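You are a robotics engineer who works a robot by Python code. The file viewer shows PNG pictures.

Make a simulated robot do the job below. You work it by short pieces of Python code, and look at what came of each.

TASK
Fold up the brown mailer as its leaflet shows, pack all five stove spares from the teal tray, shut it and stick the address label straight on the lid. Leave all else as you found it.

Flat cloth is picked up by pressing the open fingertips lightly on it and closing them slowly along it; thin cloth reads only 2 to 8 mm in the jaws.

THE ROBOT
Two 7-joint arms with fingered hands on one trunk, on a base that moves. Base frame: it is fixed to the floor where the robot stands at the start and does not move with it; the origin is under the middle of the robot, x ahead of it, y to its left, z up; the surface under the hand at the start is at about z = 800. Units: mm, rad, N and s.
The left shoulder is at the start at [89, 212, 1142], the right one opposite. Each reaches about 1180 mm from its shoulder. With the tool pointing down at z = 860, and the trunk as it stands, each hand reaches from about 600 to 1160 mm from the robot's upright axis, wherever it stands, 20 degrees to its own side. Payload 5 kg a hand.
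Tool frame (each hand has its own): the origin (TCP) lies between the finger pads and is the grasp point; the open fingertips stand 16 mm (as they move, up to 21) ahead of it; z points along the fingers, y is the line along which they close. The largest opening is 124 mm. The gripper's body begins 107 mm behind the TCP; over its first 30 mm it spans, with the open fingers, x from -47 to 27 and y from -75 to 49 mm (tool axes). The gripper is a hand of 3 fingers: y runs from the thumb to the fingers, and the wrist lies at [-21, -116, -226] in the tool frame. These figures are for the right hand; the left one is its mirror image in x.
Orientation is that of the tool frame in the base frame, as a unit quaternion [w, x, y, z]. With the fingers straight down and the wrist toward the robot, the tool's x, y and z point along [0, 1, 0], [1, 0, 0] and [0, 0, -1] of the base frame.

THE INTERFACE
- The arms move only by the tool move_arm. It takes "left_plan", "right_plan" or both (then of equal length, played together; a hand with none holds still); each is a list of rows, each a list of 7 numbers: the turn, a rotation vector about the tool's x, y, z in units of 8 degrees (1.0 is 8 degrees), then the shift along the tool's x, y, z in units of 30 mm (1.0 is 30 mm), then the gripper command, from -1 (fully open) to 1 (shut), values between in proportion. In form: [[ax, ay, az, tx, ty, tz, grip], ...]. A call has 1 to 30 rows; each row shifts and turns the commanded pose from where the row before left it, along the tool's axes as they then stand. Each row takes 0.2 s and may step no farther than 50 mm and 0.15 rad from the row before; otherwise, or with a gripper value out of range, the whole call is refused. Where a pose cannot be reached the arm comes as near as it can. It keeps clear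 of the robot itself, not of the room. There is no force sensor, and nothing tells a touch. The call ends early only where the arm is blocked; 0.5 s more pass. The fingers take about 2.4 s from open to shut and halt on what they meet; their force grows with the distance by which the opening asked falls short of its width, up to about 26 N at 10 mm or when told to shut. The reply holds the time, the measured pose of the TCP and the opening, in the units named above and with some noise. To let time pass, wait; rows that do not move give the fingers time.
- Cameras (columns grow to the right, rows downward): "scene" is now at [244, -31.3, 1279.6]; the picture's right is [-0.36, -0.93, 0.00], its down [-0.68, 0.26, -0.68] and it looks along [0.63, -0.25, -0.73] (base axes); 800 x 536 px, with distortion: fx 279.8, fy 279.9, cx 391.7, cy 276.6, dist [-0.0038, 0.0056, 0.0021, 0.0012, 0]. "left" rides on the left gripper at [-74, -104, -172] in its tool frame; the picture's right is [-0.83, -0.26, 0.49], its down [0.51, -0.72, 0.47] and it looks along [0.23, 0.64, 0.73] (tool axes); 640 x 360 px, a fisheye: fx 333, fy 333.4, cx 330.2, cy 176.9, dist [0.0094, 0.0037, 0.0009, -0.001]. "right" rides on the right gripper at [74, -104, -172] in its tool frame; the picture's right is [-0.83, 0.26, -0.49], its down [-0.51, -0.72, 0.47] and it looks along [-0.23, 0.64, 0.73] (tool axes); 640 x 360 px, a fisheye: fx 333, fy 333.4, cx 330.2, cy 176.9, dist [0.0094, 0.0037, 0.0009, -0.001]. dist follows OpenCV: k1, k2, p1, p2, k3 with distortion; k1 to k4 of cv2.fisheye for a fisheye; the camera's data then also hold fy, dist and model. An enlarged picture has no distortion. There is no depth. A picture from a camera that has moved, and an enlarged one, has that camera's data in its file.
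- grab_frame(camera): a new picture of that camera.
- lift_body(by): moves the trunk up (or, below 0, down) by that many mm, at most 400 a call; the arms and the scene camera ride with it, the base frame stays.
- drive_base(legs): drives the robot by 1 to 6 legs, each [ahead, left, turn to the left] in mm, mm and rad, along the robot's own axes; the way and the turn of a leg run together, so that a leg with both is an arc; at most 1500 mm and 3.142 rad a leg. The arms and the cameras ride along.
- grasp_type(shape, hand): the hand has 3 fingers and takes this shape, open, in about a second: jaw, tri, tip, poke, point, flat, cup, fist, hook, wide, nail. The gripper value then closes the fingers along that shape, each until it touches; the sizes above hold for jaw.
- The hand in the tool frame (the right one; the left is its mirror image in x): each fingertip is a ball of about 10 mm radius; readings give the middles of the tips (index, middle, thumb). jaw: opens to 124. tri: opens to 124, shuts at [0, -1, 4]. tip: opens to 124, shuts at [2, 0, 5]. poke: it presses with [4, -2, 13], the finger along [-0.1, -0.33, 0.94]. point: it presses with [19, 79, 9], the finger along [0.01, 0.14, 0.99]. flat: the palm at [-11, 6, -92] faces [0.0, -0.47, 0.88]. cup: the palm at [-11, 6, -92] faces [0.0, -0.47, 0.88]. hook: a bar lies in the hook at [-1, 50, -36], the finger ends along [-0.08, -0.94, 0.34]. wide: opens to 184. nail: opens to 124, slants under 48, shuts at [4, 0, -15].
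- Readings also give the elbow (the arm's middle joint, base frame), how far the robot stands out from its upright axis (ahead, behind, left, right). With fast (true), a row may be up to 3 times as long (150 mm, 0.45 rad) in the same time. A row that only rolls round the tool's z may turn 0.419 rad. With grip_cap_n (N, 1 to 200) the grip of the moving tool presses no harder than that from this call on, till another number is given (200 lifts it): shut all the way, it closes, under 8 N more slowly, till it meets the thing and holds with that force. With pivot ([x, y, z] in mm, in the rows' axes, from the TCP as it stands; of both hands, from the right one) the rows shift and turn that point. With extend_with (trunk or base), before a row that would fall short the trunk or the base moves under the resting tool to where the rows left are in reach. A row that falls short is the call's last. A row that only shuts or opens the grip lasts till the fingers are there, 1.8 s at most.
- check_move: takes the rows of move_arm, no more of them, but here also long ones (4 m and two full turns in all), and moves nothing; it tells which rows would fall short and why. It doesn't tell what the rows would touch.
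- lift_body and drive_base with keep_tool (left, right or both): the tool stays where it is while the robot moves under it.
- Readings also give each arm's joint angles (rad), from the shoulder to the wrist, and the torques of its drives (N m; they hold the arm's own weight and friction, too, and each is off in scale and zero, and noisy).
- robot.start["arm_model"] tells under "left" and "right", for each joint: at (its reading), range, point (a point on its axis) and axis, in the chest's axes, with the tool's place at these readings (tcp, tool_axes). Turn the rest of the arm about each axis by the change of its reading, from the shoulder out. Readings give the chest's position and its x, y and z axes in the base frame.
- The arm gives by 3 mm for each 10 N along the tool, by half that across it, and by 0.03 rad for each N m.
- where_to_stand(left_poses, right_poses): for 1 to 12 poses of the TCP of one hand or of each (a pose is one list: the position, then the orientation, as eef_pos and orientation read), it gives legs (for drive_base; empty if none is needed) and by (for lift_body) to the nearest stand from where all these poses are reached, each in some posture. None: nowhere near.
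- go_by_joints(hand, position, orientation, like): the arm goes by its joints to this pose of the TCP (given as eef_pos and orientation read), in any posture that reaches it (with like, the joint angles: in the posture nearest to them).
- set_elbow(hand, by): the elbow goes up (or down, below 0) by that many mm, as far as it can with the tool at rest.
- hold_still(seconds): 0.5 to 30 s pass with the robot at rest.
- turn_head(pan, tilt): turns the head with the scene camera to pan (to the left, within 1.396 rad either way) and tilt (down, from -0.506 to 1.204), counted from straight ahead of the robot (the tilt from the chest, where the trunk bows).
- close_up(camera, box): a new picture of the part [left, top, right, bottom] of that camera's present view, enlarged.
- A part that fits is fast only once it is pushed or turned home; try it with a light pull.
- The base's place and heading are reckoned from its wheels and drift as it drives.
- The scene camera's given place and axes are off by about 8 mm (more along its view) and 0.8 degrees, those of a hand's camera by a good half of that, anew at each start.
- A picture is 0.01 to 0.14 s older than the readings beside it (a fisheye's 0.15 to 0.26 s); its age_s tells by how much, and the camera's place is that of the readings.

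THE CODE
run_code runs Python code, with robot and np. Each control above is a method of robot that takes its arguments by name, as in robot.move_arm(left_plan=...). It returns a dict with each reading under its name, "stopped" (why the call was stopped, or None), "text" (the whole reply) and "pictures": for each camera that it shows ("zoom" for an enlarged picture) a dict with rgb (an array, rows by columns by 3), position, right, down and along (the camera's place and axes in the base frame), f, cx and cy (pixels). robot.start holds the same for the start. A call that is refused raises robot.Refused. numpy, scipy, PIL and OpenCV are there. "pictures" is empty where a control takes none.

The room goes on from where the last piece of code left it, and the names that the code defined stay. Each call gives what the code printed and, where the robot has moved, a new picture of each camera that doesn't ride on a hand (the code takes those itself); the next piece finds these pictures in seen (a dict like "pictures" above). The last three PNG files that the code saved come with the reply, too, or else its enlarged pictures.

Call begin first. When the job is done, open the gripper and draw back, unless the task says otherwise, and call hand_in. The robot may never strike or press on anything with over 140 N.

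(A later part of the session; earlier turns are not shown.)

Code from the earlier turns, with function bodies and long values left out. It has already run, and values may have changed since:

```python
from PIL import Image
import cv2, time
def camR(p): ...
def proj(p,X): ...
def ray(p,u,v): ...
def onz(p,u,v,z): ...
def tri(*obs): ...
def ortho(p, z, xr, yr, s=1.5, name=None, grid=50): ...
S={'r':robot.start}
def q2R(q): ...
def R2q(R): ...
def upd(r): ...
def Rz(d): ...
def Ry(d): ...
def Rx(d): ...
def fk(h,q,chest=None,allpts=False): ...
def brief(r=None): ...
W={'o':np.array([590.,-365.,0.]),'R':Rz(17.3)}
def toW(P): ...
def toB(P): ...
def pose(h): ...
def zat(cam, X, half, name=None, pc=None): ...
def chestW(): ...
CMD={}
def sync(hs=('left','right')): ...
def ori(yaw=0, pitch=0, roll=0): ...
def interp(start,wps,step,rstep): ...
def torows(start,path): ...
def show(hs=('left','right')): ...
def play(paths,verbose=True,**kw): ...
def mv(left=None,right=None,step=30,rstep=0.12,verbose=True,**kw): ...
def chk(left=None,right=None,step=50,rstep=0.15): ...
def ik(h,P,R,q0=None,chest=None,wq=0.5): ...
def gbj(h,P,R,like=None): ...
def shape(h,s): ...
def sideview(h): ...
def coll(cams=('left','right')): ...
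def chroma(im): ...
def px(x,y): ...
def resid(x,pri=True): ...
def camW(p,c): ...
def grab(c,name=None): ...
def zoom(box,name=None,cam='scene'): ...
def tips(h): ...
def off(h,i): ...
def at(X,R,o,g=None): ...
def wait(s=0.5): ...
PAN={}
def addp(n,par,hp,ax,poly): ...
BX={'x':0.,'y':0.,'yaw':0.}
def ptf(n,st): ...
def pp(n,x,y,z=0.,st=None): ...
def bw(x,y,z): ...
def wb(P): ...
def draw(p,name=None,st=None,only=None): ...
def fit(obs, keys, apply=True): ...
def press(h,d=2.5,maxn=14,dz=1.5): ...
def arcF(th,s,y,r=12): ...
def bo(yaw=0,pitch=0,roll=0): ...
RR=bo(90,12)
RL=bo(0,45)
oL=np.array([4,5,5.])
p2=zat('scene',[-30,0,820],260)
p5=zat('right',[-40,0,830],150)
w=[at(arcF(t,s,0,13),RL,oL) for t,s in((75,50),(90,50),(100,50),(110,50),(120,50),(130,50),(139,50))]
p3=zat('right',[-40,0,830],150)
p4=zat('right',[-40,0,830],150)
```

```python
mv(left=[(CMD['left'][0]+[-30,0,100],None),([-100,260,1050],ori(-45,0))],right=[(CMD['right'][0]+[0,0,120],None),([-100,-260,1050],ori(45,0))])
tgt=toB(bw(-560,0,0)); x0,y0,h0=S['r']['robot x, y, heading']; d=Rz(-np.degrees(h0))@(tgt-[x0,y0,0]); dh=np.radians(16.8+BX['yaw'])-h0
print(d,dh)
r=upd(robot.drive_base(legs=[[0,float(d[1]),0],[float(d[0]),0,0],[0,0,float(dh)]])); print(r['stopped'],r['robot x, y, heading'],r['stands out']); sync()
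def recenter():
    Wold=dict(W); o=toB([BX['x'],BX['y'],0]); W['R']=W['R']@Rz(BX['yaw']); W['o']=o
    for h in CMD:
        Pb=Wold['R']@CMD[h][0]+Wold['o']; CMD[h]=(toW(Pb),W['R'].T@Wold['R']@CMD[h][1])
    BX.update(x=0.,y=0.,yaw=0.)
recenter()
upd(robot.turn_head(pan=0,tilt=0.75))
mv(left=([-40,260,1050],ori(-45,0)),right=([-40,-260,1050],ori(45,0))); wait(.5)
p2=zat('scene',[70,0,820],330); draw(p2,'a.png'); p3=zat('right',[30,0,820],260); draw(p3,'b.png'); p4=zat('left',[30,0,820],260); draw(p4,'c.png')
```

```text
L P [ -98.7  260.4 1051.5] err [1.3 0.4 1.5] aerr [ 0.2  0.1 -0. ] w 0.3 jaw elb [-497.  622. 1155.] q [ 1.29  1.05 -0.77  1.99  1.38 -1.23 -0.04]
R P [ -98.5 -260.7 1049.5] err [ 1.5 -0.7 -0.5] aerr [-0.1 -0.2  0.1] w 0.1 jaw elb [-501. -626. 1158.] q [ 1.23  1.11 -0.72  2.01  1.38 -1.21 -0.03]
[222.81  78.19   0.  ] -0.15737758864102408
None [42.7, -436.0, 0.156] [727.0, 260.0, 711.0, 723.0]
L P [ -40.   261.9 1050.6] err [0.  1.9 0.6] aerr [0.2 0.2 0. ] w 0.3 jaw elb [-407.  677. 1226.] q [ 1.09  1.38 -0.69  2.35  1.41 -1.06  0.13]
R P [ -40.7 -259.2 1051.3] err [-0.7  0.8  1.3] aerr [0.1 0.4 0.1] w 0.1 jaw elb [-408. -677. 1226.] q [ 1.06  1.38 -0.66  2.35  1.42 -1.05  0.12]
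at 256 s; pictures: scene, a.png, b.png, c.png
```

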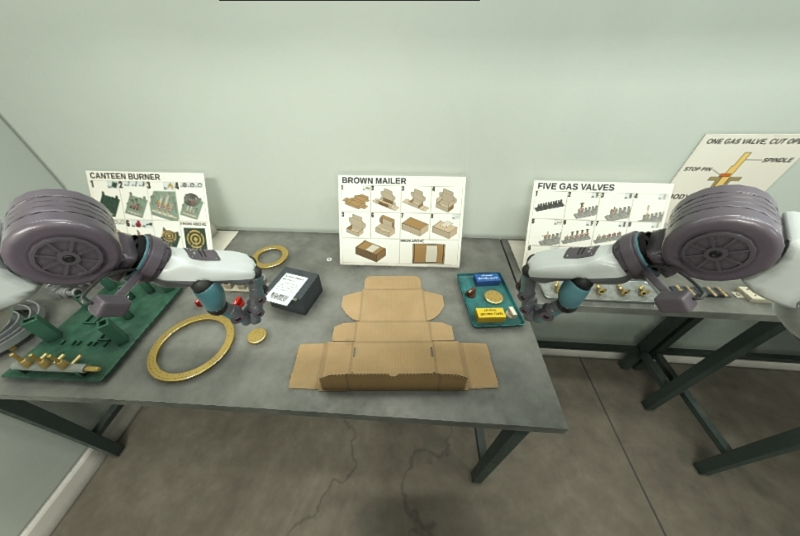

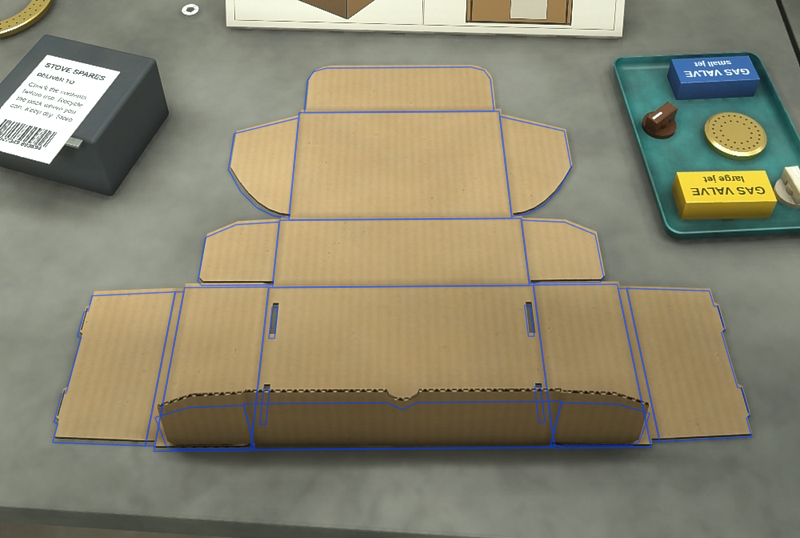

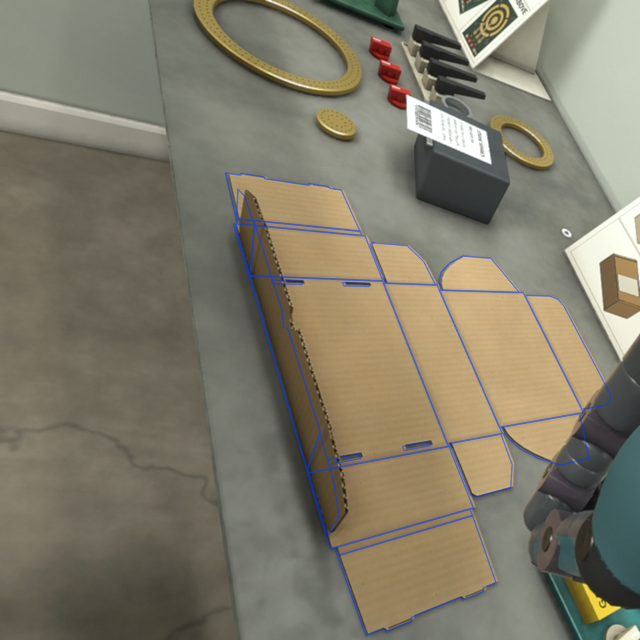

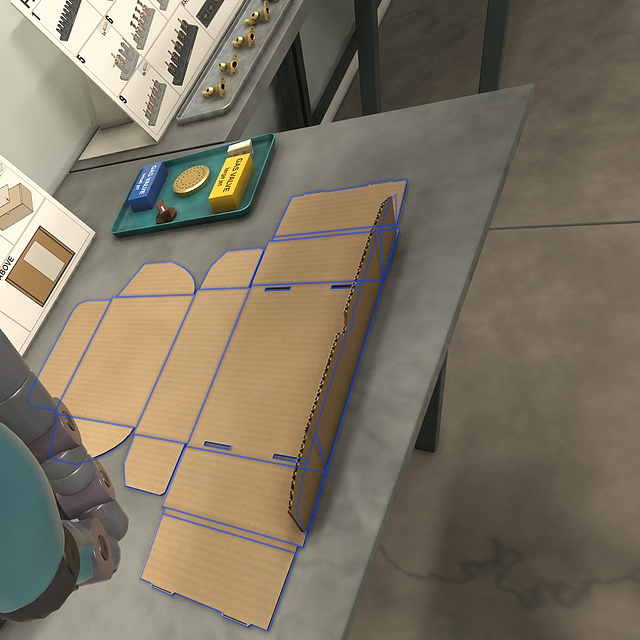

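```python
fit([(p2,275,318,'base',35,101.7),(p2,530,317,'base',35,-101.7),(p2,93,291,'Il',61,251.5),(p2,710,289,'Ir',61,-251.5),(p2,751,434,'Ir',-61,-251.5),(p2,54,437,'Il',-61,251.5),(p3,418,444,'base',35,-101.7),(p3,357,284,'base',35,101.7),(p4,278,288,'base',35,-101.7),(p4,218,445,'base',35,101.7),(p2,247,392,'F',-136,105.5),(p2,559,390,'F',-136,-105.5),(p3,341,484,'F',-136,-105.5)],['x','y','yaw','F'])
print('disp',onz(p2,113,196,800.5),onz(p2,168,115,800.5),onz(p3,490,222,800.5),onz(p3,417,202,800.5))
print('disp top',tri((p2,157,57),(p3,509,180)))
print('leaflet',onz(p2,226,29,800.5),onz(p2,624,36,800.5))
p0=grab('scene'); 
a=onz(p2,226,29,800.5); d=ray(p0,338,175); t=(a[1]-p0['position'][1])/d[1]; print('leaflet top',p0['position']+t*d)
print('tray',onz(p2,668,238,808),onz(p2,613,57,812))
print('edge',onz(p2,0,507,800.5),onz(p2,400,530,800.5),onz(p4,533,85,800.5))
HM={
'shut':dict(i=[(22,36,-95),(17,24,-35),(12,13,-7),(8,6,5)],m=[(-18,45,-105),(-17,43,-45),(-16,20,-15),(-15,4,4)],t=[(5,-37,-120),(3,-37,-57),(1,-21,-19),(0,-8,3)]),
'open':dict(i=[(22,36,-95),(17,55,-37),(12,65,-8),(9,71,4)],m=[(-18,45,-105),(-17,79,-57),(-16,79,-23),(-16,72,5)],t=[(5,-37,-120),(3,-54,-60),(1,-67,-21),(0,-72,2)]),
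'nail':dict(i=[(22,36,-95),(14,66,-45),(8,53,-19),(3.5,33,-14)],m=[(-18,45,-105),(-15,41,-44),(-14,6,-45),(-13,-4,-66)],t=[(5,-37,-120),(3,-58,-68),(3,-61,-25),(3,-34,-16)]),
}
def hpts(h,P,R,sh):
    if isinstance(sh,str): m=HM[sh]
    else:
        a=(sh+1)/2; m={k:np.array(HM['open'][k])*(1-a)+np.array(HM['shut'][k])*a for k in 'imt'}
    L=[]
    def seg(a,b,r0,r1,n):
        a=np.array(a,float);b=np.array(b,float);k=max(2,int(np.linalg.norm(a-b)/7)+1)
        for u in np.linspace(0,1,k): L.append((a+(b-a)*u,r0+(r1-r0)*u,n))
    for k,rs in(('i',(12,13,12,10)),('m',(12,13,12,10)),('t',(18,15,13,10.5))):
        for j in range(3): seg(m[k][j],m[k][j+1],rs[j],rs[j+1],k+str(j))
    seg((12,25,-106),(-5,-50,-155),19,22,'palm'); seg((-20,35,-112),(-25,-50,-160),17,22,'palm')
    seg((-21,-65,-178),(-21,-85,-190),30,32,'flange'); seg((-21,-116,-226),(-21,-116,-226),52,52,'wrist')
    seg((0,-75,-170),(74,-112,-176),8,8,'stalk'); seg((78,-112,-178),(78,-112,-178),25,25,'cam')
    X=np.array([l[0] for l in L]); 
    if h=='left': X[:,0]*=-1
    return X@R.T+P,np.array([l[1] for l in L]),[l[2] for l in L]
def pdist(X,n,st):
    R,t=ptf(n,st); Y=(X-t)@R; poly=PAN[n][3][:,:2].astype(np.float32)
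    d2=np.array([max(0,-cv2.pointPolygonTest(poly,(float(a),float(b)),True)) for a,b in Y[:,:2]])
    return np.hypot(d2,Y[:,2])-1
def clear(h,P,R,sh,st=None,other=None,thr=12):
    st=st or BX; X,r,nm=hpts(h,np.array(P,float),R,sh); out=[]
    for n in PAN:
        if n.startswith('slot'): continue
        d=pdist(X,n,st)-r
        for part in sorted(set(nm)):
            m=min(d[i] for i in range(len(nm)) if nm[i]==part)
            if m<thr: out.append((round(m),n,part))
    d=X[:,2]-r-800.5; i=d.argmin(); out.append((round(d[i]),'table',nm[i]))
    if other is not None:
        X2,r2,n2=hpts('left' if h=='right' else 'right',np.array(other[0],float),other[1],other[2])
        D=np.linalg.norm(X[:,None]-X2[None],axis=2)-r[:,None]-r2[None]; i,j=np.unravel_index(D.argmin(),D.shape); out.append((round(D[i,j]),'other:'+n2[j],nm[i]))
    return ' '.join(f'{n}/{p}:{d}' for d,n,p in sorted(out))
def reach(h,poses,q0=None):
    q=q0
    for w in poses:
        q,e=ik(h,np.array(w[0],float),w[1],q); _,_,pts,_=fk(h,q,chestW(),True); print(np.round(w[0]),'e',round(e,1),q.round(2),'elb',pts[3].round(),'wr',pts[5].round())
RH=ori(90,20,-15)
print(clear('right',[-15,0,818],RH,'shut',dict(BX,B=136,lid=-25)))
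reach('right',[([-15,0,818],RH)])
reach('left',[([310,0,808],ori(-20)),([320,0,900],ori(-90,30,-20)),([140,0,860],ori(-90,30,-30)),([40,0,850],ori(-90,30,-20))])
```

```text
{'x': 1.7, 'y': -4.2, 'yaw': 0.3, 'F': 95.2} res [ 3.27  2.76  4.38  2.71  4.1   4.8   4.83  3.23  3.29  3.05  2.92  4.73
 37.69]
disp [164.94 257.06 800.5 ] [264.97 225.09 800.5 ] [271.9  231.09 800.5 ] [162.36 251.2  800.5 ]
disp top (array([258.92, 220.23, 880.91]), array([1.6, 1.6]))
leaflet [392.28 184.83 800.5 ] [ 376.18 -240.35  800.5 ]
leaflet top [ 586.94  184.83 1046.07]
tray [ 108.91 -227.36  808.  ] [ 331.05 -218.96  812.  ]
edge [-105.48  275.92  800.5 ] [-122.71    2.01  800.5 ] [-151.48 -368.69  800.5 ]
Dr/flange:-19 Dr/palm:-17 lid/palm:-17 lid/flange:-9 T/palm:-5 T/flange:-4 F/i0:-3 base/t2:-1 base/i2:0 lid/m0:1 table/t2:2 Dr/wrist:3 F/i1:5 base/m2:7 lid/m1:7 F/t0:9 base/i1:11
[-15   0 818] e 0.0 [ 0.88  0.8  -0.95  2.01  1.43 -0.74 -1.  ] elb [-315. -532.  992.] wr [ -39. -186.  990.]
[310   0 808] e 0.0 [ 1.3   0.35 -1.04  1.31  0.62 -1.05  0.49] elb [-128.  348. 1027.] wr [ 209.   60. 1033.]
[320   0 900] e 6.1 [ 1.59  0.02 -0.34  0.16  1.51 -1.58 -1.44] elb [ -44.  214. 1153.] wr [ 380.  213. 1024.]
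[140   0 860] e 94.3 [ 1.5  -0.01 -0.22  0.05  1.41 -1.8  -1.41] elb [ -58.  202. 1116.] wr [336. 202. 912.]
[ 40   0 850] e 178.5 [ 1.43 -0.02 -0.01  0.05  1.2  -1.87 -1.6 ] elb [ -71.  204. 1085.] wr [307. 195. 854.]
at 256 s; pictures: none, as the robot has not moved
```

```python
fit([(p2,275,318,'base',35,101.7),(p2,530,317,'base',35,-101.7),(p2,93,291,'Il',61,251.5),(p2,710,289,'Ir',61,-251.5),(p2,751,434,'Ir',-61,-251.5),(p2,54,437,'Il',-61,251.5),(p3,418,444,'base',35,-101.7),(p3,357,284,'base',35,101.7),(p4,278,288,'base',35,-101.7),(p4,218,445,'base',35,101.7),(p2,247,392,'F',-136,105.5),(p2,559,390,'F',-136,-105.5)],['x','y','yaw','F'])
recenter()
def mind(h,P,R,sh,st,names):
    X,r,nm=hpts(h,np.array(P,float),R,sh); return min((pdist(X,n,st)-r).min() for n in names)
res=[]
st=dict(BX,B=136,lid=-20)
for yaw in(45,60,75,90):
  for pit in(0,10,20,30):
    for rol in(-30,-20,-10,0):
      for xx in(-25,-15,-5,5):
        R=ori(yaw,pit,rol); P=[xx,0,818]
        a=mind('right',P,R,'shut',st,['F','eFr']); b=mind('right',P,R,'shut',st,['lid','T','Dr','B'])
        res.append((round(min(a,b),1),round(a),round(b),yaw,pit,rol,xx))
res.sort(reverse=True); print(*res[:12],sep='\n')
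def reach(h,poses,q0=None):
    for w in poses:
        q,e=ik(h,np.array(w[0],float),w[1],q0 if q0 is not None else [1.2,.6,-.7,1.7,1.2,-1.2,-.3]); _,_,pts,_=fk(h,q,chestW(),True); print(np.round(w[0]),'e',round(e,1),q.round(2),'elb',pts[3].round(),'wr',pts[5].round())
reach('left',[([310,0,808],ori(-20)),([300,0,900],ori(-90,30,-20)),([140,0,860],ori(-90,30,-30)),([40,0,850],ori(-90,30,-20))])
```

```text
{'x': 1.8, 'y': -0.6, 'yaw': -0.2, 'F': 95.3} res [1.44 1.16 1.19 0.43 0.76 0.89 1.81 1.05 2.17 2.41 1.28 0.62]
(np.float64(-4.7), -5, -5, 75, 0, -30, -5)
(np.float64(-7.5), -4, -7, 75, 20, -30, 5)
(np.float64(-7.7), -8, -1, 75, 10, -30, -5)
(np.float64(-8.2), -8, -5, 75, 30, -30, 5)
(np.float64(-8.8), -9, -4, 90, 20, -30, -5)
(np.float64(-9.1), -9, -6, 90, 10, -30, -5)
(np.float64(-9.2), -9, -6, 75, 20, -20, -15)
(np.float64(-9.7), -9, -10, 90, 30, -30, -5)
(np.float64(-9.8), -5, -10, 75, 30, -20, -5)
(np.float64(-10.0), 0, -10, 75, 10, -30, 5)
(np.float64(-10.5), -5, -10, 75, 10, -20, -15)
(np.float64(-10.8), -11, -7, 90, 0, -30, -5)
[310   0 808] e 0.0 [ 1.18  0.26 -0.81  1.3   0.5  -1.13  0.34] elb [-153.  310.  983.] wr [ 209.   60. 1033.]
[300   0 900] e 0.0 [ 1.47  0.08 -0.44  0.43  1.62 -1.58 -1.3 ] elb [ -69.  240. 1098.] wr [ 367.  213. 1022.]
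[140   0 860] e 0.0 [ 1.05  0.31 -0.52  1.19  1.75 -1.49 -0.86] elb [-197.  340.  949.] wr [227. 213. 968.]
[ 40   0 850] e 0.0 [ 0.84  0.46 -0.55  1.6   1.74 -1.31 -0.87] elb [-286.  409.  914.] wr [107. 213. 972.]
at 256 s; pictures: none, as the robot has not moved
```

```python
shape('left','jaw'); wait(.5); shape('left','nail'); wait(.5); mv(left=(None,None,0.3)); wait(.5); print(S['r']['left_fingertips'])
RR=ori(90,12)
mv(right=[([20,-3,950],RR),([20,-3,822],RR)]); press('right',4)
oI=off('left',0); RL=ori(-5,-2)
mv(left=[at([250,150,1000],RL,oI),at([347,0,900],RL,oI),at([347,0,822],RL,oI)]); print(tips('left'))
p3=zat('right',[320,0,815],70,'a.png'); p2=zat('scene',[320,0,815],120,'b.png'); p4=zat('left',[330,0,815],60,'c.png')
```

```text
left jaw [[-7.9, 69.3, 4.6], [16.3, 70.4, 4.4], [0.2, -70.0, 3.1]] 119.5 None
left nail [[0.1, 70.9, 2.5], [13.3, -4.3, -55.4], [-0.1, -71.8, 1.4]] 115.6 None
L P [ -43.3  262.2 1050.6] err [-0.5  1.7  0.6] aerr [0.2 0.2 0. ] w 43.0 nail elb [-410.  679. 1228.] q [ 1.09  1.38 -0.69  2.35  1.41 -1.06  0.13]
[[-4.0, 30.8, -15.0], [12.6, -4.3, -57.0], [-3.3, -32.7, -16.0]]
R P [ 19.1  -3.4 823.6] err [-0.9 -0.4  1.6] aerr [-0.   0.   0.2] w 0.1 jaw elb [-250. -495.  999.] q [ 1.03  0.7  -0.96  1.85  1.49 -1.02 -0.8 ]
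press right cmd [ 20.  -3. 813.] e 5.3 tips [[16.5, 4.0, 814.8], [36.5, -0.6, 815.4], [23.3, -6.7, 814.4]]
L P [315.2   8.9 808.9] err [-1.   2.2  0.8] aerr [ 0.  -0.2  0.3] w 43.3 nail elb [-121.  332. 1031.] q [ 1.32  0.32 -1.06  1.29  0.5  -1.18  0.78]
[[345.31   3.05 821.85]
 [313.68  21.57 866.02]
 [282.82   8.21 825.91]]
at 274 s; pictures: scene, a.png, b.png, c.png
```

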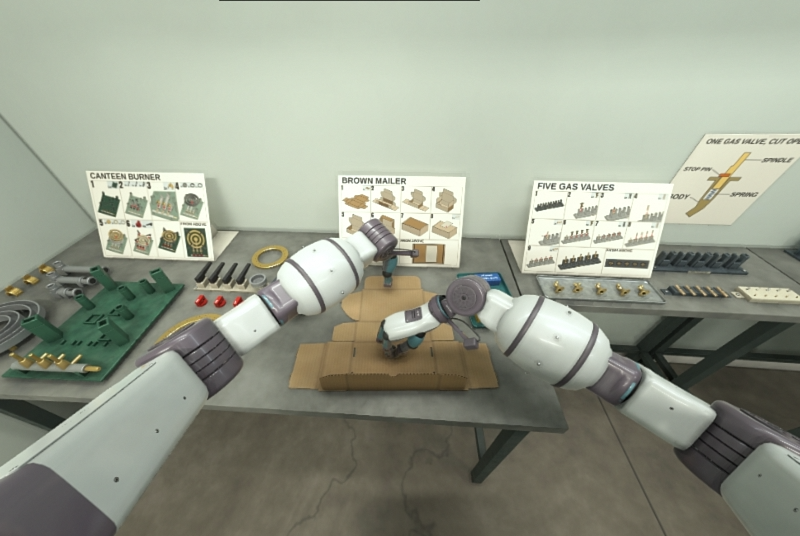

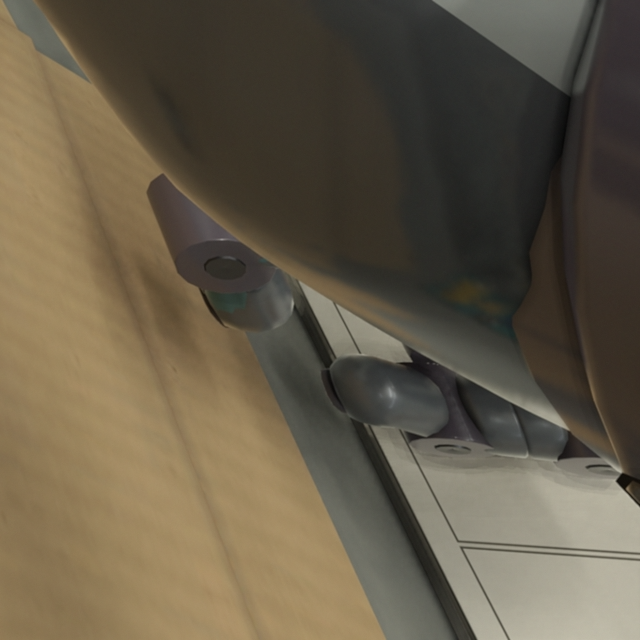

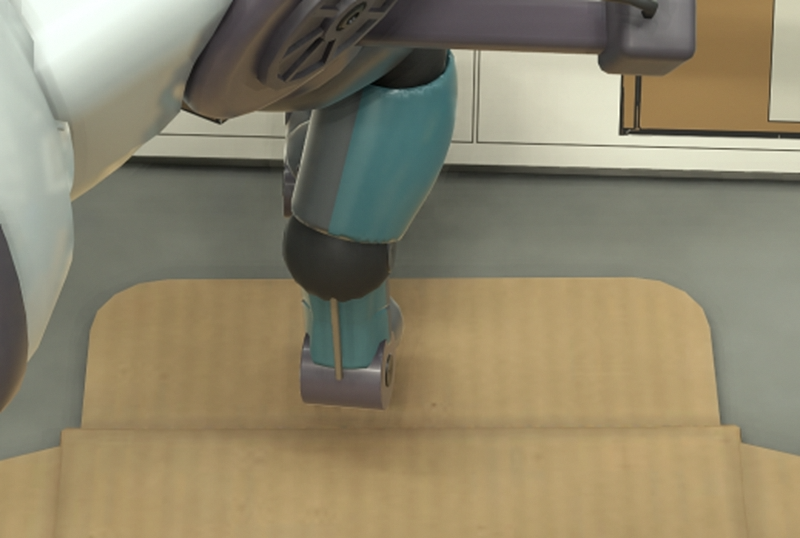

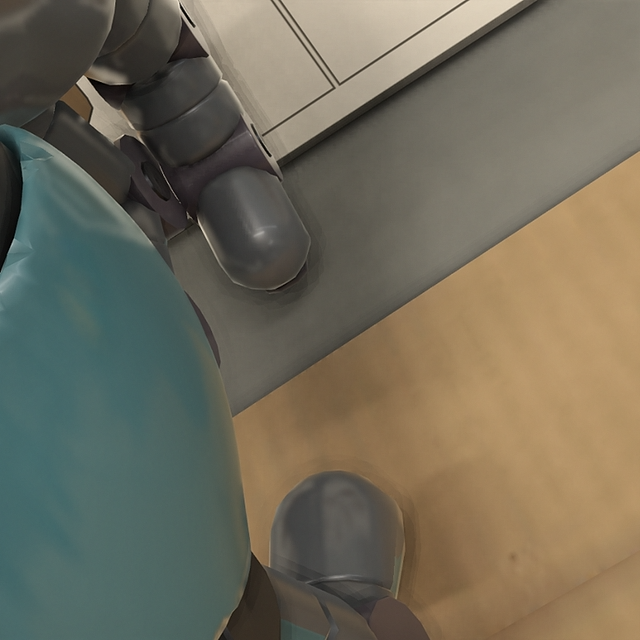

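```python
mv(left=at([344,0,817],RL,oI),verbose=False)
for z in(815,813,812,811,810,809):
    mv(left=at([344,0,z],RL,oI),verbose=False); print(z,tips('left')[[0,2]].round(1).tolist(),(pose('left')[0]-CMD['left'][0]).round(1),off('left',0),S['r']['left_joint torques'])
    if pose('left')[0][2]-CMD['left'][0][2]>2.2: break
p4=zat('left',[330,0,808],40,'a.png'); p3=zat('right',[335,0,808],40,'b.png')
```

```text
815 [[343.1, 2.2, 814.5], [280.6, 7.3, 818.5]] [-0.3  1.3  0.4] [ -3.3  30.1 -13.9] [58.42, -3.51, 14.32, 7.67, -1.2, 1.17, 0.18]
813 [[342.6, 4.7, 812.7], [280.1, 9.8, 816.7]] [-0.7  3.8  0.6] [ -3.3  30.1 -13.9] [59.44, -2.73, 12.36, 6.88, -1.29, 0.95, 0.3]
812 [[343.7, 2.8, 812.1], [281.3, 8.1, 816.1]] [0.5 2.  1. ] [ -3.3  30.1 -13.9] [58.49, -3.39, 13.11, 7.6, -1.03, 1.08, 0.24]
811 [[343.8, 3.0, 809.2], [281.3, 8.3, 813.2]] [ 0.5  2.2 -0.9] [ -3.3  30.1 -13.9] [58.58, -4.01, 13.06, 8.32, -1.2, 1.04, 0.31]
810 [[344.7, 2.1, 811.4], [281.6, 8.5, 814.2]] [0.8 2.4 1.1] [ -4.5  30.7 -15.2] [56.38, -3.03, 13.67, 8.73, -1.05, 1.12, 0.41]
809 [[346.2, 2.8, 811.6], [281.3, 8.4, 815.5]] [0.5 2.2 1.9] [ -3.3  32.5 -15.6] [57.06, -2.9, 13.5, 7.45, -1.04, 1.06, 0.29]
at 278 s; pictures: scene, a.png, b.png
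```

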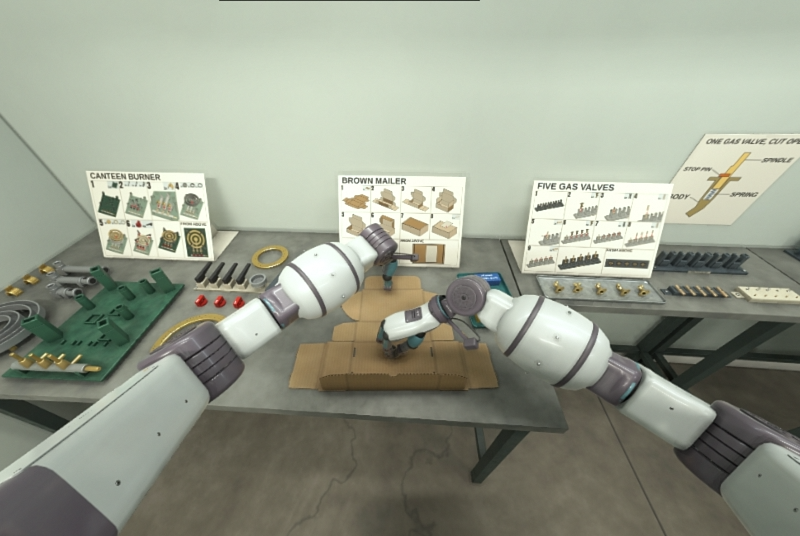

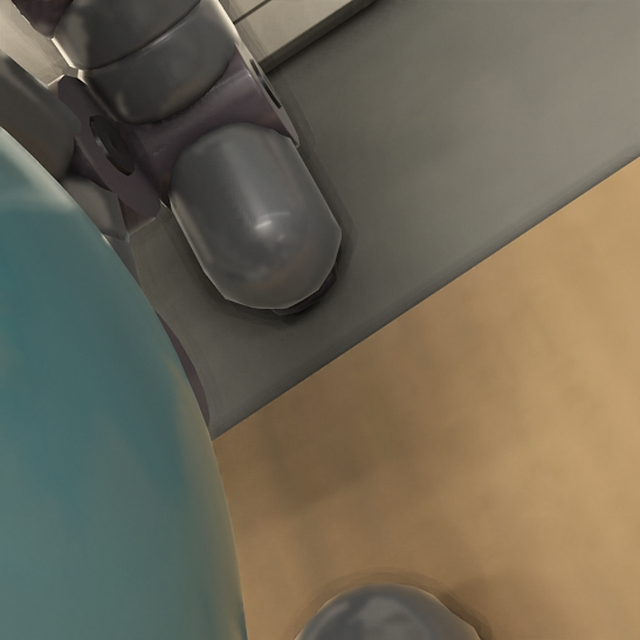

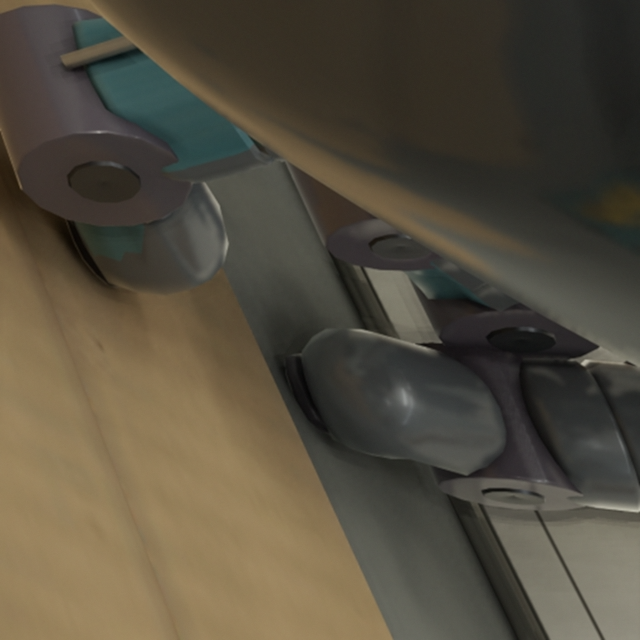

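```python
RL=ori(-3,-5)
mv(left=at([344,0,809],RL,oI),verbose=False)
for x in(338,334,331):
    mv(left=at([x,0,809],RL,oI),step=3,verbose=False); print(x,tips('left')[[0,2]].round(1).tolist(),(pose('left')[0]-CMD['left'][0]).round(1),off('left',0),S['r']['left_joint torques'])
p3=zat('right',[330,0,808],40,'a.png')
mv(left=at([330,0,825],RL,oI),step=3); print(tips('left'))
p3=zat('right',[330,0,815],40,'b.png'); p2=zat('scene',[250,0,815],200); draw(p2,'c.png')
```

```text
338 [[341.1, 3.7, 810.0], [277.1, 6.2, 818.7]] [2.2 2.3 1.9] [ -2.6  31.8 -14.1] [56.24, -3.05, 11.31, 7.13, -0.66, 0.81, 0.15]
334 [[335.4, 3.0, 809.7], [271.3, 5.4, 818.4]] [0.4 1.5 1.6] [ -2.6  31.8 -14.1] [55.46, -3.12, 11.93, 7.1, -0.67, 0.5, 0.18]
331 [[334.1, 2.5, 808.3], [268.7, 6.4, 817.2]] [0.8 2.3 0.4] [ -3.7  33.3 -13.9] [53.26, -1.76, 11.31, 6.37, -0.4, 0.23, -0.05]
L P [299.9   7.7 812. ] err [ 1.7  2.  -0.7] aerr [ 0.2 -0.2  0.2] w 44.8 nail elb [-121.  332. 1029.] q [ 1.31  0.31 -1.04  1.32  0.51 -1.26  0.8 ]
[[334.06   2.3  823.01]
 [301.07  20.03 869.21]
 [268.6    5.94 832.2 ]]
at 282 s; pictures: scene, a.png, b.png, c.png
```

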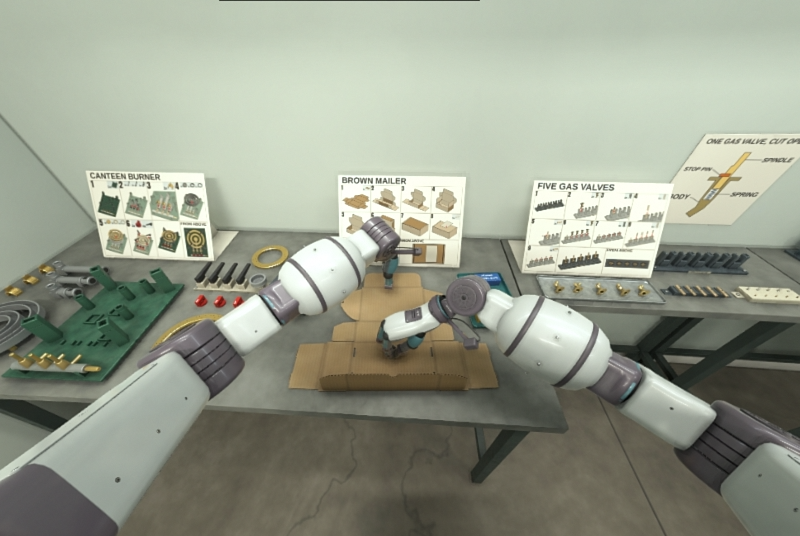

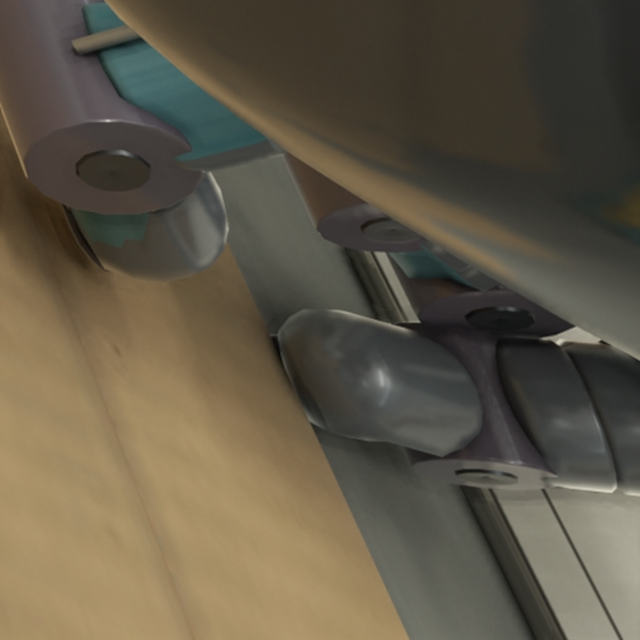

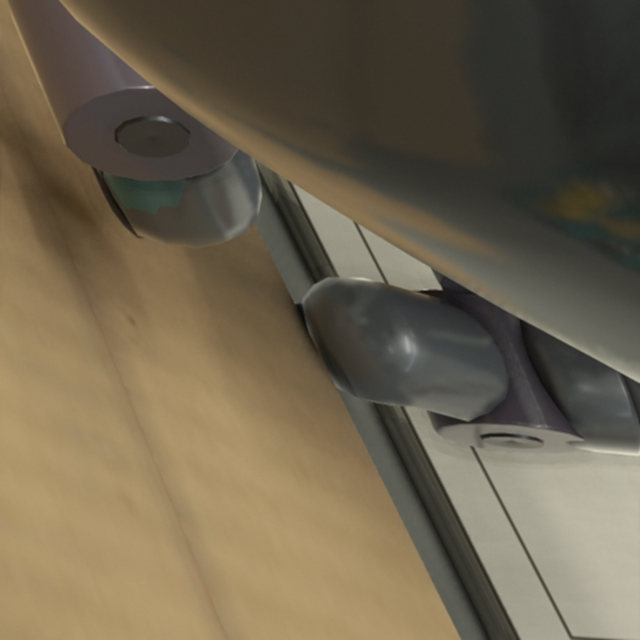

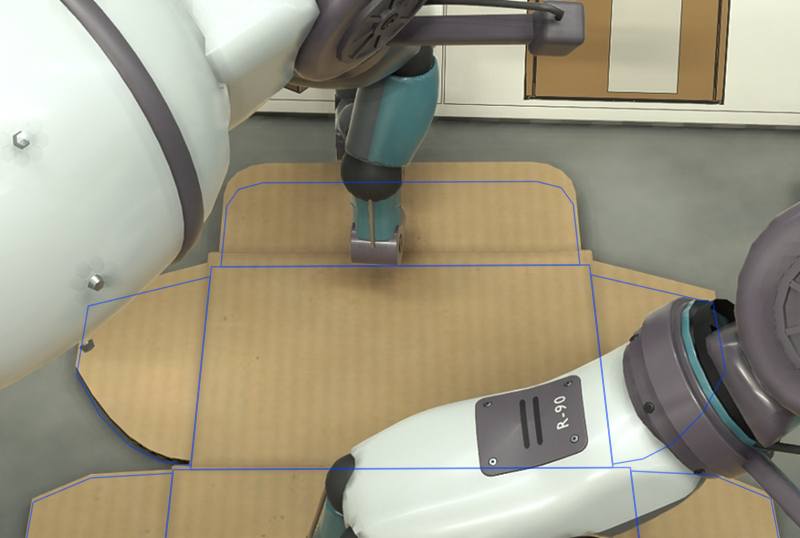

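```python
def eqv(t): return t if t<19.5 else 19.5+0.22*(t-19.5)
def ieq(e): return e if e<19.5 else 19.5+(e-19.5)/0.22
def chain(B):
    l,T=0.8*B,0.27*B
    for i in range(30):
        mT=63; mL=63+130*np.cos(np.radians(T)); mB=mL+68.5*np.cos(np.radians(T+l))
        l=0.5*l+0.5*ieq(eqv(B)*mL/mB*211/195); T=ieq(eqv(B)*mT/mB*211/185)
    return dict(BX,B=B,lid=l,T=T)
def hookp(B,pit,inw=4):
    st=chain(B); E=pp('T',329-inw,0,0,st); R=ori(-3,pit)
    d=Ry(-(-pit-5))@np.array([5,0,7.])
    return at(E+d,R,oI),st
for B in(3,6,10,15,20,25,30,35,40,45): w,st=hookp(B,-5-min(B,25)); print(B,round(st['lid']),round(st['T']),w[0])
mv(left=[hookp(B,-5-B)[0] for B in(3,6,10,15)],step=6); print(tips('left'))
BX.update(chain(15))
p2=zat('scene',[200,0,870],250); draw(p2,'a.png'); zat('left',tips('left')[0],50,'b.png')
```

```text
3 2 1 [296.28   5.7  820.89]
6 5 2 [292.33   5.73 844.88]
10 8 3 [284.07   5.75 876.29]
15 12 4 [269.02   5.78 914.07]
20 16 6 [249.66   5.79 948.48]
25 17 6 [233.76   5.78 972.21]
30 18 6 [216.52   5.78 991.13]
35 19 6 [ 197.45    5.78 1008.2 ]
40 21 7 [ 174.24    5.78 1024.56]
45 26 7 [ 138.04    5.78 1041.95]
L P [269.2   7.2 914.2] err [0.2 1.4 0.1] aerr [ 0.2 -0.3  0.2] w 43.1 nail elb [ -87.  321. 1084.] q [ 1.45  0.29 -0.99  1.3   0.78 -1.58  0.72]
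[[303.37   3.18 916.87]
 [284.98  18.84 969.35]
 [244.1    5.11 941.73]]
at 287 s; pictures: scene, a.png, b.png
```

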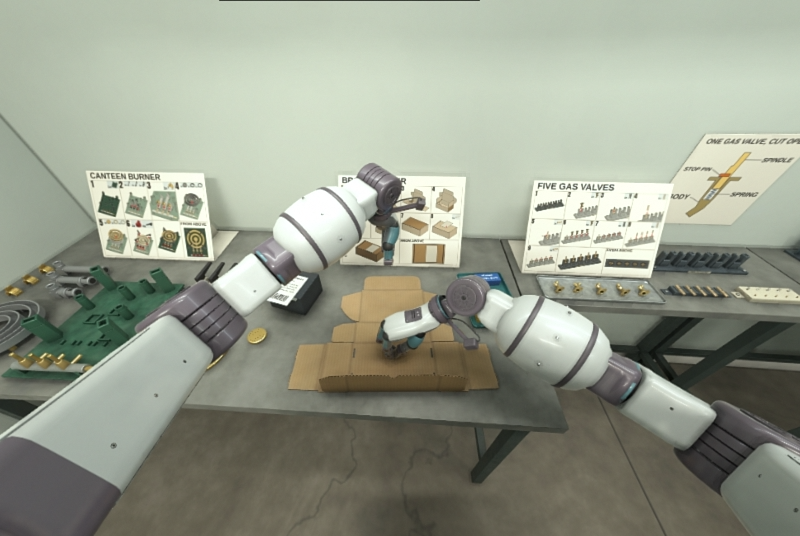

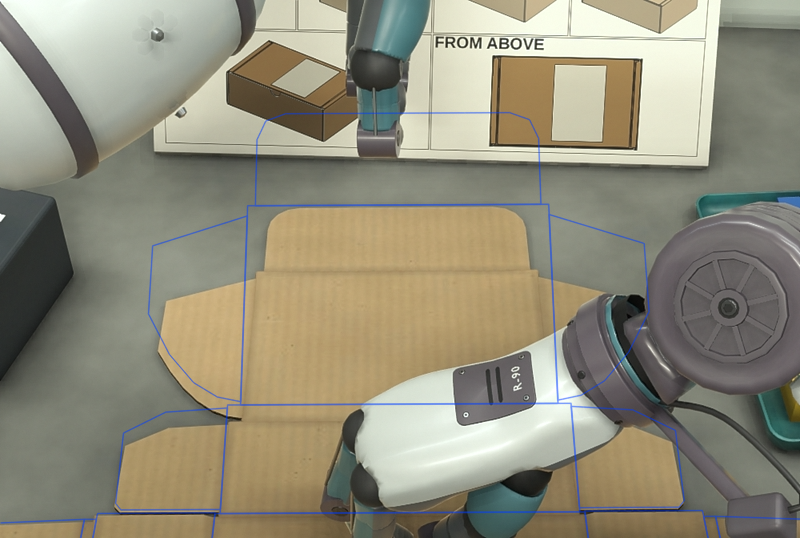

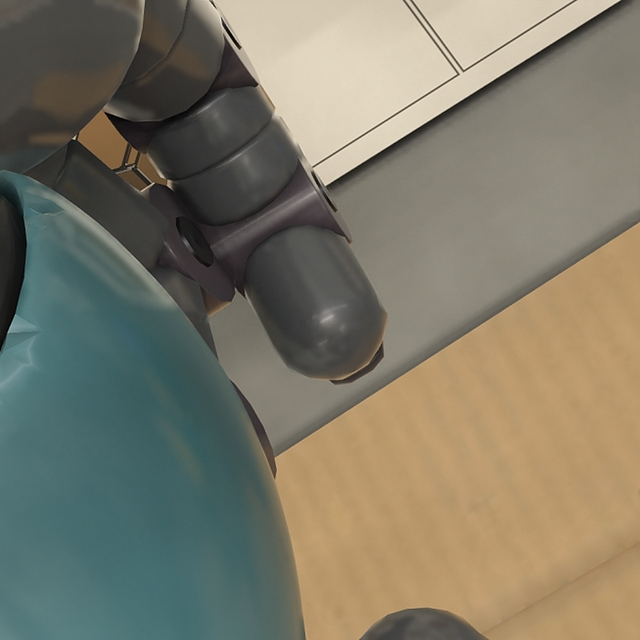

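```python
BX.update(B=0,lid=0,T=0)
RL=ori(-3,-5)
mv(left=[at([335,0,870],RL,oI),at([344,0,830],RL,oI),at([344,0,816],RL,oI)],verbose=False)
p2=zat('scene',[200,0,803],300); draw(p2,'b.png')
mv(left=[at([344,0,809],RL,oI),at([330,0,809],RL,oI)],step=3); print(tips('left')[0],off('left',0),S['r']['left_joint torques'])
def small(p,w=400): return cv2.resize(p if isinstance(p,np.ndarray) else p['rgb'],(w,int(w*(p if isinstance(p,np.ndarray) else p['rgb']).shape[0]/(p if isinstance(p,np.ndarray) else p['rgb']).shape[1])),interpolation=cv2.INTER_AREA)
def sheet(ims,name,n=4):
    ims=list(ims); H=max(i.shape[0] for i in ims); Wd=max(i.shape[1] for i in ims)
    ims=[np.pad(i,((0,H-i.shape[0]),(0,Wd-i.shape[1]),(0,0))) for i in ims]
    while len(ims)%n: ims.append(0*ims[0])
    Image.fromarray(np.vstack([np.hstack(ims[i:i+n]) for i in range(0,len(ims),n)])).save(name)
ims=[];ims2=[]
for x,z in((330,809),(329,822),(327,835),(324,848)):
    mv(left=at([x,0,z],RL,oI),step=4,verbose=False); print(x,z,tips('left')[0],off('left',0),S['r']['left_joint torques'])
    ims.append(small(zat('left',tips('left')[0],35),320)); ims2.append(small(zat('right',tips('left')[0]-[20,0,0],70),320))
sheet(ims+ims2,'a.png')
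```

```text
L P [299.3   8.8 798.3] err [1.  3.2 1.6] aerr [ 0.3 -0.2  0.1] w 43.3 nail elb [-124.  329. 1027.] q [ 1.3   0.31 -1.06  1.3   0.51 -1.23  0.8 ]
[332.17   5.16 810.48] [ -1.9  31.9 -14.9] [57.04, -2.11, 13.3, 6.43, -0.83, 0.73, 0.12]
330 809 [332.07   5.17 810.48] [ -1.9  31.9 -14.9] [57.82, -4.33, 12.82, 6.0, -0.85, 0.81, 0.28]
329 822 [331.73   4.18 822.84] [ -1.9  31.9 -14.9] [59.07, -4.77, 12.7, 6.81, -0.88, 0.91, 0.29]
327 835 [329.8    1.74 836.06] [ -3.9  32.1 -14.6] [57.13, -4.97, 12.03, 7.39, 0.06, 0.69, 0.21]
324 848 [321.37   3.39 850.58] [ -3.9  28.2 -15.6] [59.33, -2.76, 13.59, 6.68, -1.18, 1.04, 0.02]
at 294 s; pictures: scene, b.png, a.png
```

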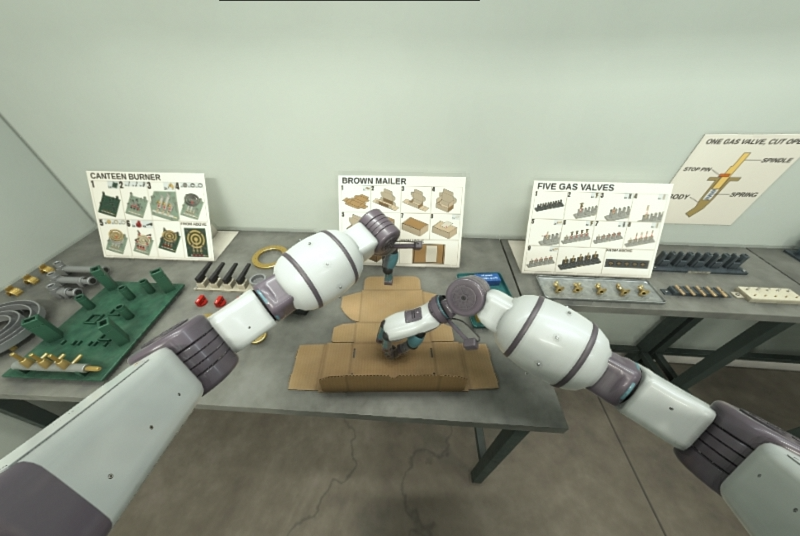

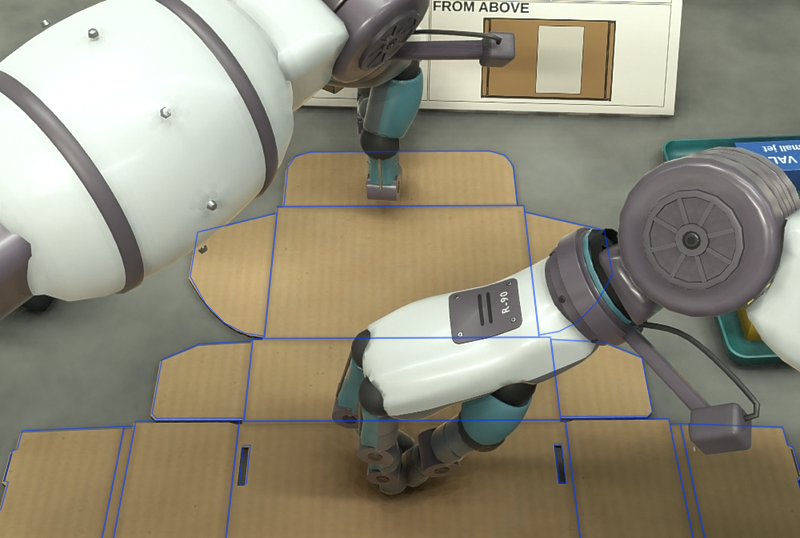

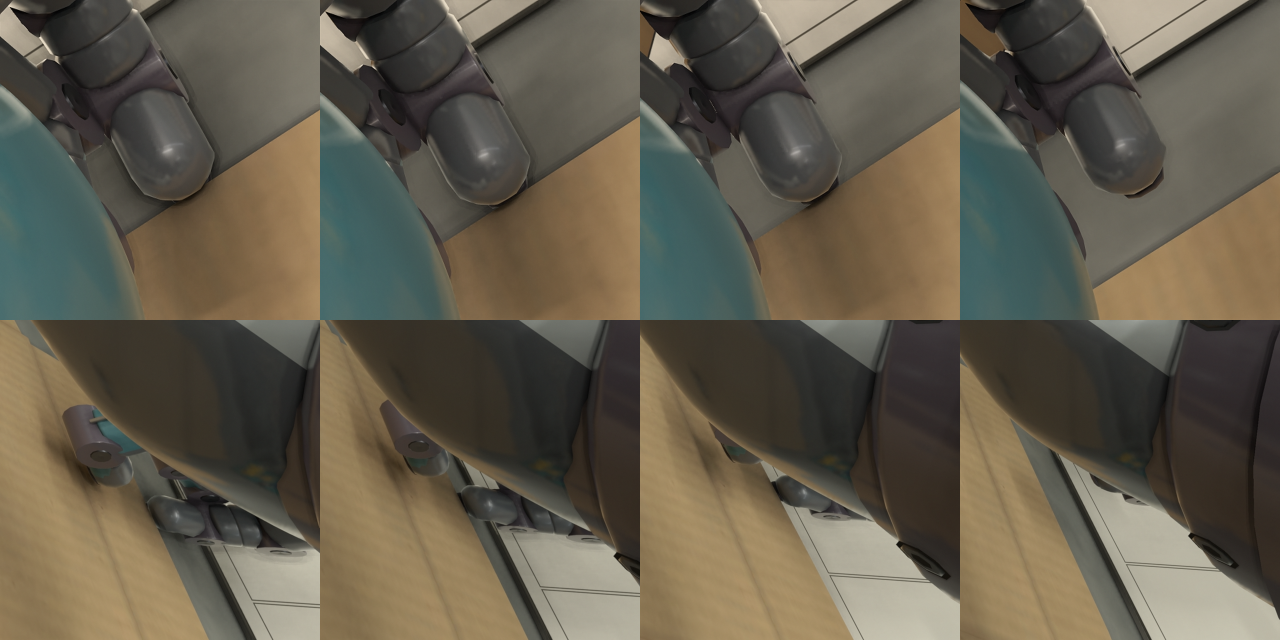

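```python
mv(left=[at([300,30,950],RL,oI),([100,120,1150],ori(-50,10)),([-90,40,1300],ori(-90,0,25))])
upd(robot.turn_head(pan=0,tilt=0.45)); wait(.5)
def sideview(h,yr=(-75,75),zr=(-60,15),s=8.0):
    P,R=pose(h); p=zat('scene',P+R@np.array([0,np.mean(yr),np.mean(zr)]),85)
    ys=np.arange(yr[1],yr[0],-1/s); zs=np.arange(zr[0],zr[1],1/s)
    Z,Y=np.meshgrid(zs,ys,indexing='ij')
    X=P+np.stack([0*Y,Y,Z],-1)@R.T
    uv=np.nan_to_num(proj(p,X),nan=-1).astype(np.float32)
    im=cv2.remap(p['rgb'],uv[...,0],uv[...,1],cv2.INTER_CUBIC); ov=im.copy()
    for y in range(-70,75,10): c=int((yr[1]-y)*s); cv2.line(ov,(c,0),(c,999),(0,255,255) if y else (255,0,0),1); cv2.putText(im,str(y),(c,12),0,.35,(0,0,0))
    for z in range(-60,15,10): c=int((z-zr[0])*s); cv2.line(ov,(0,c),(1999,c),(0,255,255) if z else (255,0,0),1); cv2.putText(im,str(z),(0,c),0,.35,(0,0,0))
    for t in S['r'][h+'_fingertips']: cv2.circle(ov,(int((yr[1]-t[1])*s),int((t[2]-zr[0])*s)),int(10*s),(255,0,0),1)
    return cv2.addWeighted(im,.7,ov,.3,0)
a=sideview('left'); mv(left=(None,None,0.6)); wait(.5); print(S['r']['left_fingertips']); b=sideview('left')
Image.fromarray(np.vstack([a,b])).save('a.png')
```

```text
L P [ -90.    41.1 1299. ] err [-0.   1.1 -1. ] aerr [ 0.2 -0.4  0.2] w 43.5 nail elb [-135.  511. 1246.] q [ 1.76  0.72 -0.7   2.39  1.6  -1.55 -0.1 ]
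L P [ -89.9   41.2 1299.3] err [ 0.1  1.2 -0.7] aerr [ 0.1 -0.3  0.3] w 24.2 nail elb [-135.  511. 1246.] q [ 1.76  0.72 -0.7   2.39  1.6  -1.55 -0.1 ]
[[-4.9, 22.2, -14.4], [12.6, -4.3, -57.0], [-3.1, -23.1, -17.2]]
at 303 s; pictures: scene, a.png
```

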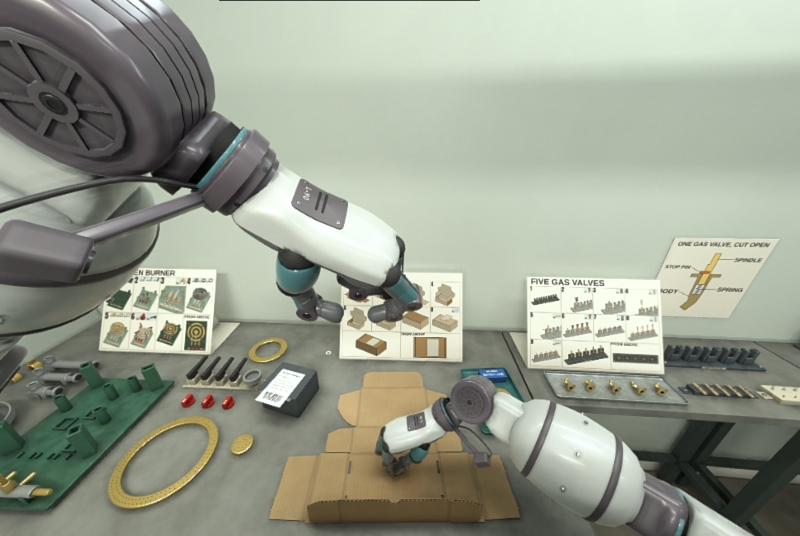

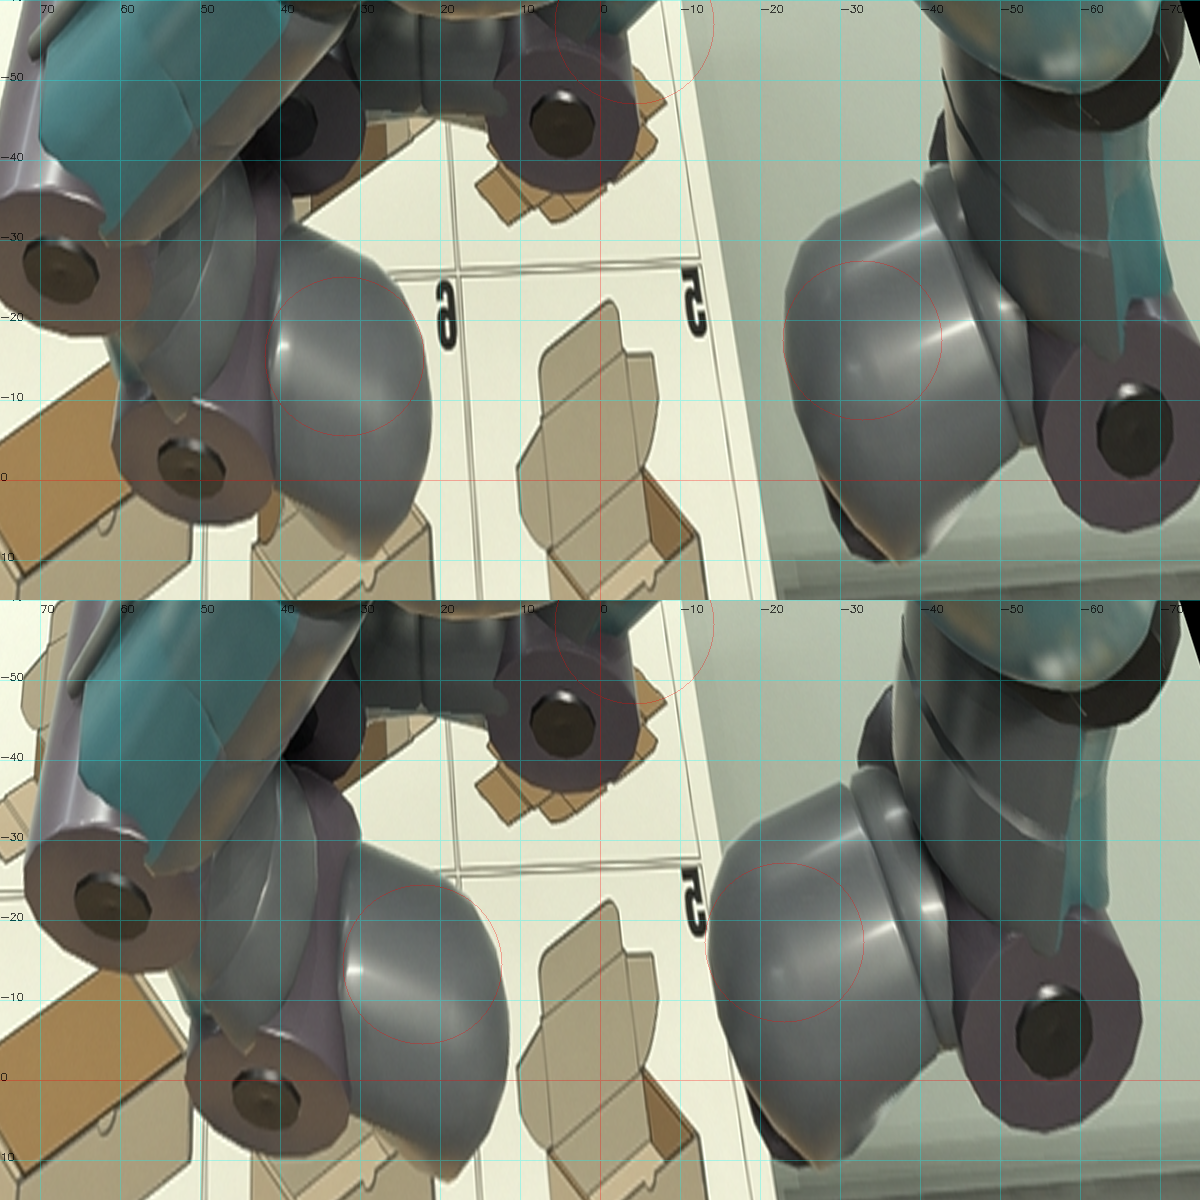

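```python
pc=grab('scene'); d=np.array([-90,0,1300])-pc['position']; ang=np.degrees(np.arctan2(-d[2],d[0])); print(pc['position'],ang)
mv(left=([-90,0,1290],ori(-90,0,-ang),0.3)); wait(.5)
a=sideview('left'); mv(left=(None,None,0.6)); wait(.5); print(S['r']['left_fingertips']); b=sideview('left')
Image.fromarray(np.vstack([a,b])[:,::-1]).save('a.png')
```

```text
[-356.02    1.57 1482.03] 34.382000786096754
L P [ -89.5    2.7 1289.7] err [ 0.5  2.7 -0.3] aerr [ 0.2 -0.1 -0.1] w 42.7 nail elb [ -96.  436. 1195.] q [ 1.66  0.54 -0.8   1.9   2.18 -1.65  0.13]
L P [ -89.6    2.8 1289.9] err [ 0.4  2.8 -0.1] aerr [ 0.3 -0.2 -0.1] w 26.1 nail elb [ -96.  436. 1195.] q [ 1.66  0.54 -0.8   1.9   2.18 -1.65  0.13]
[[-5.7, 23.4, -14.9], [12.7, -4.1, -56.7], [-2.4, -24.1, -16.2]]
at 308 s; pictures: scene, a.png
```

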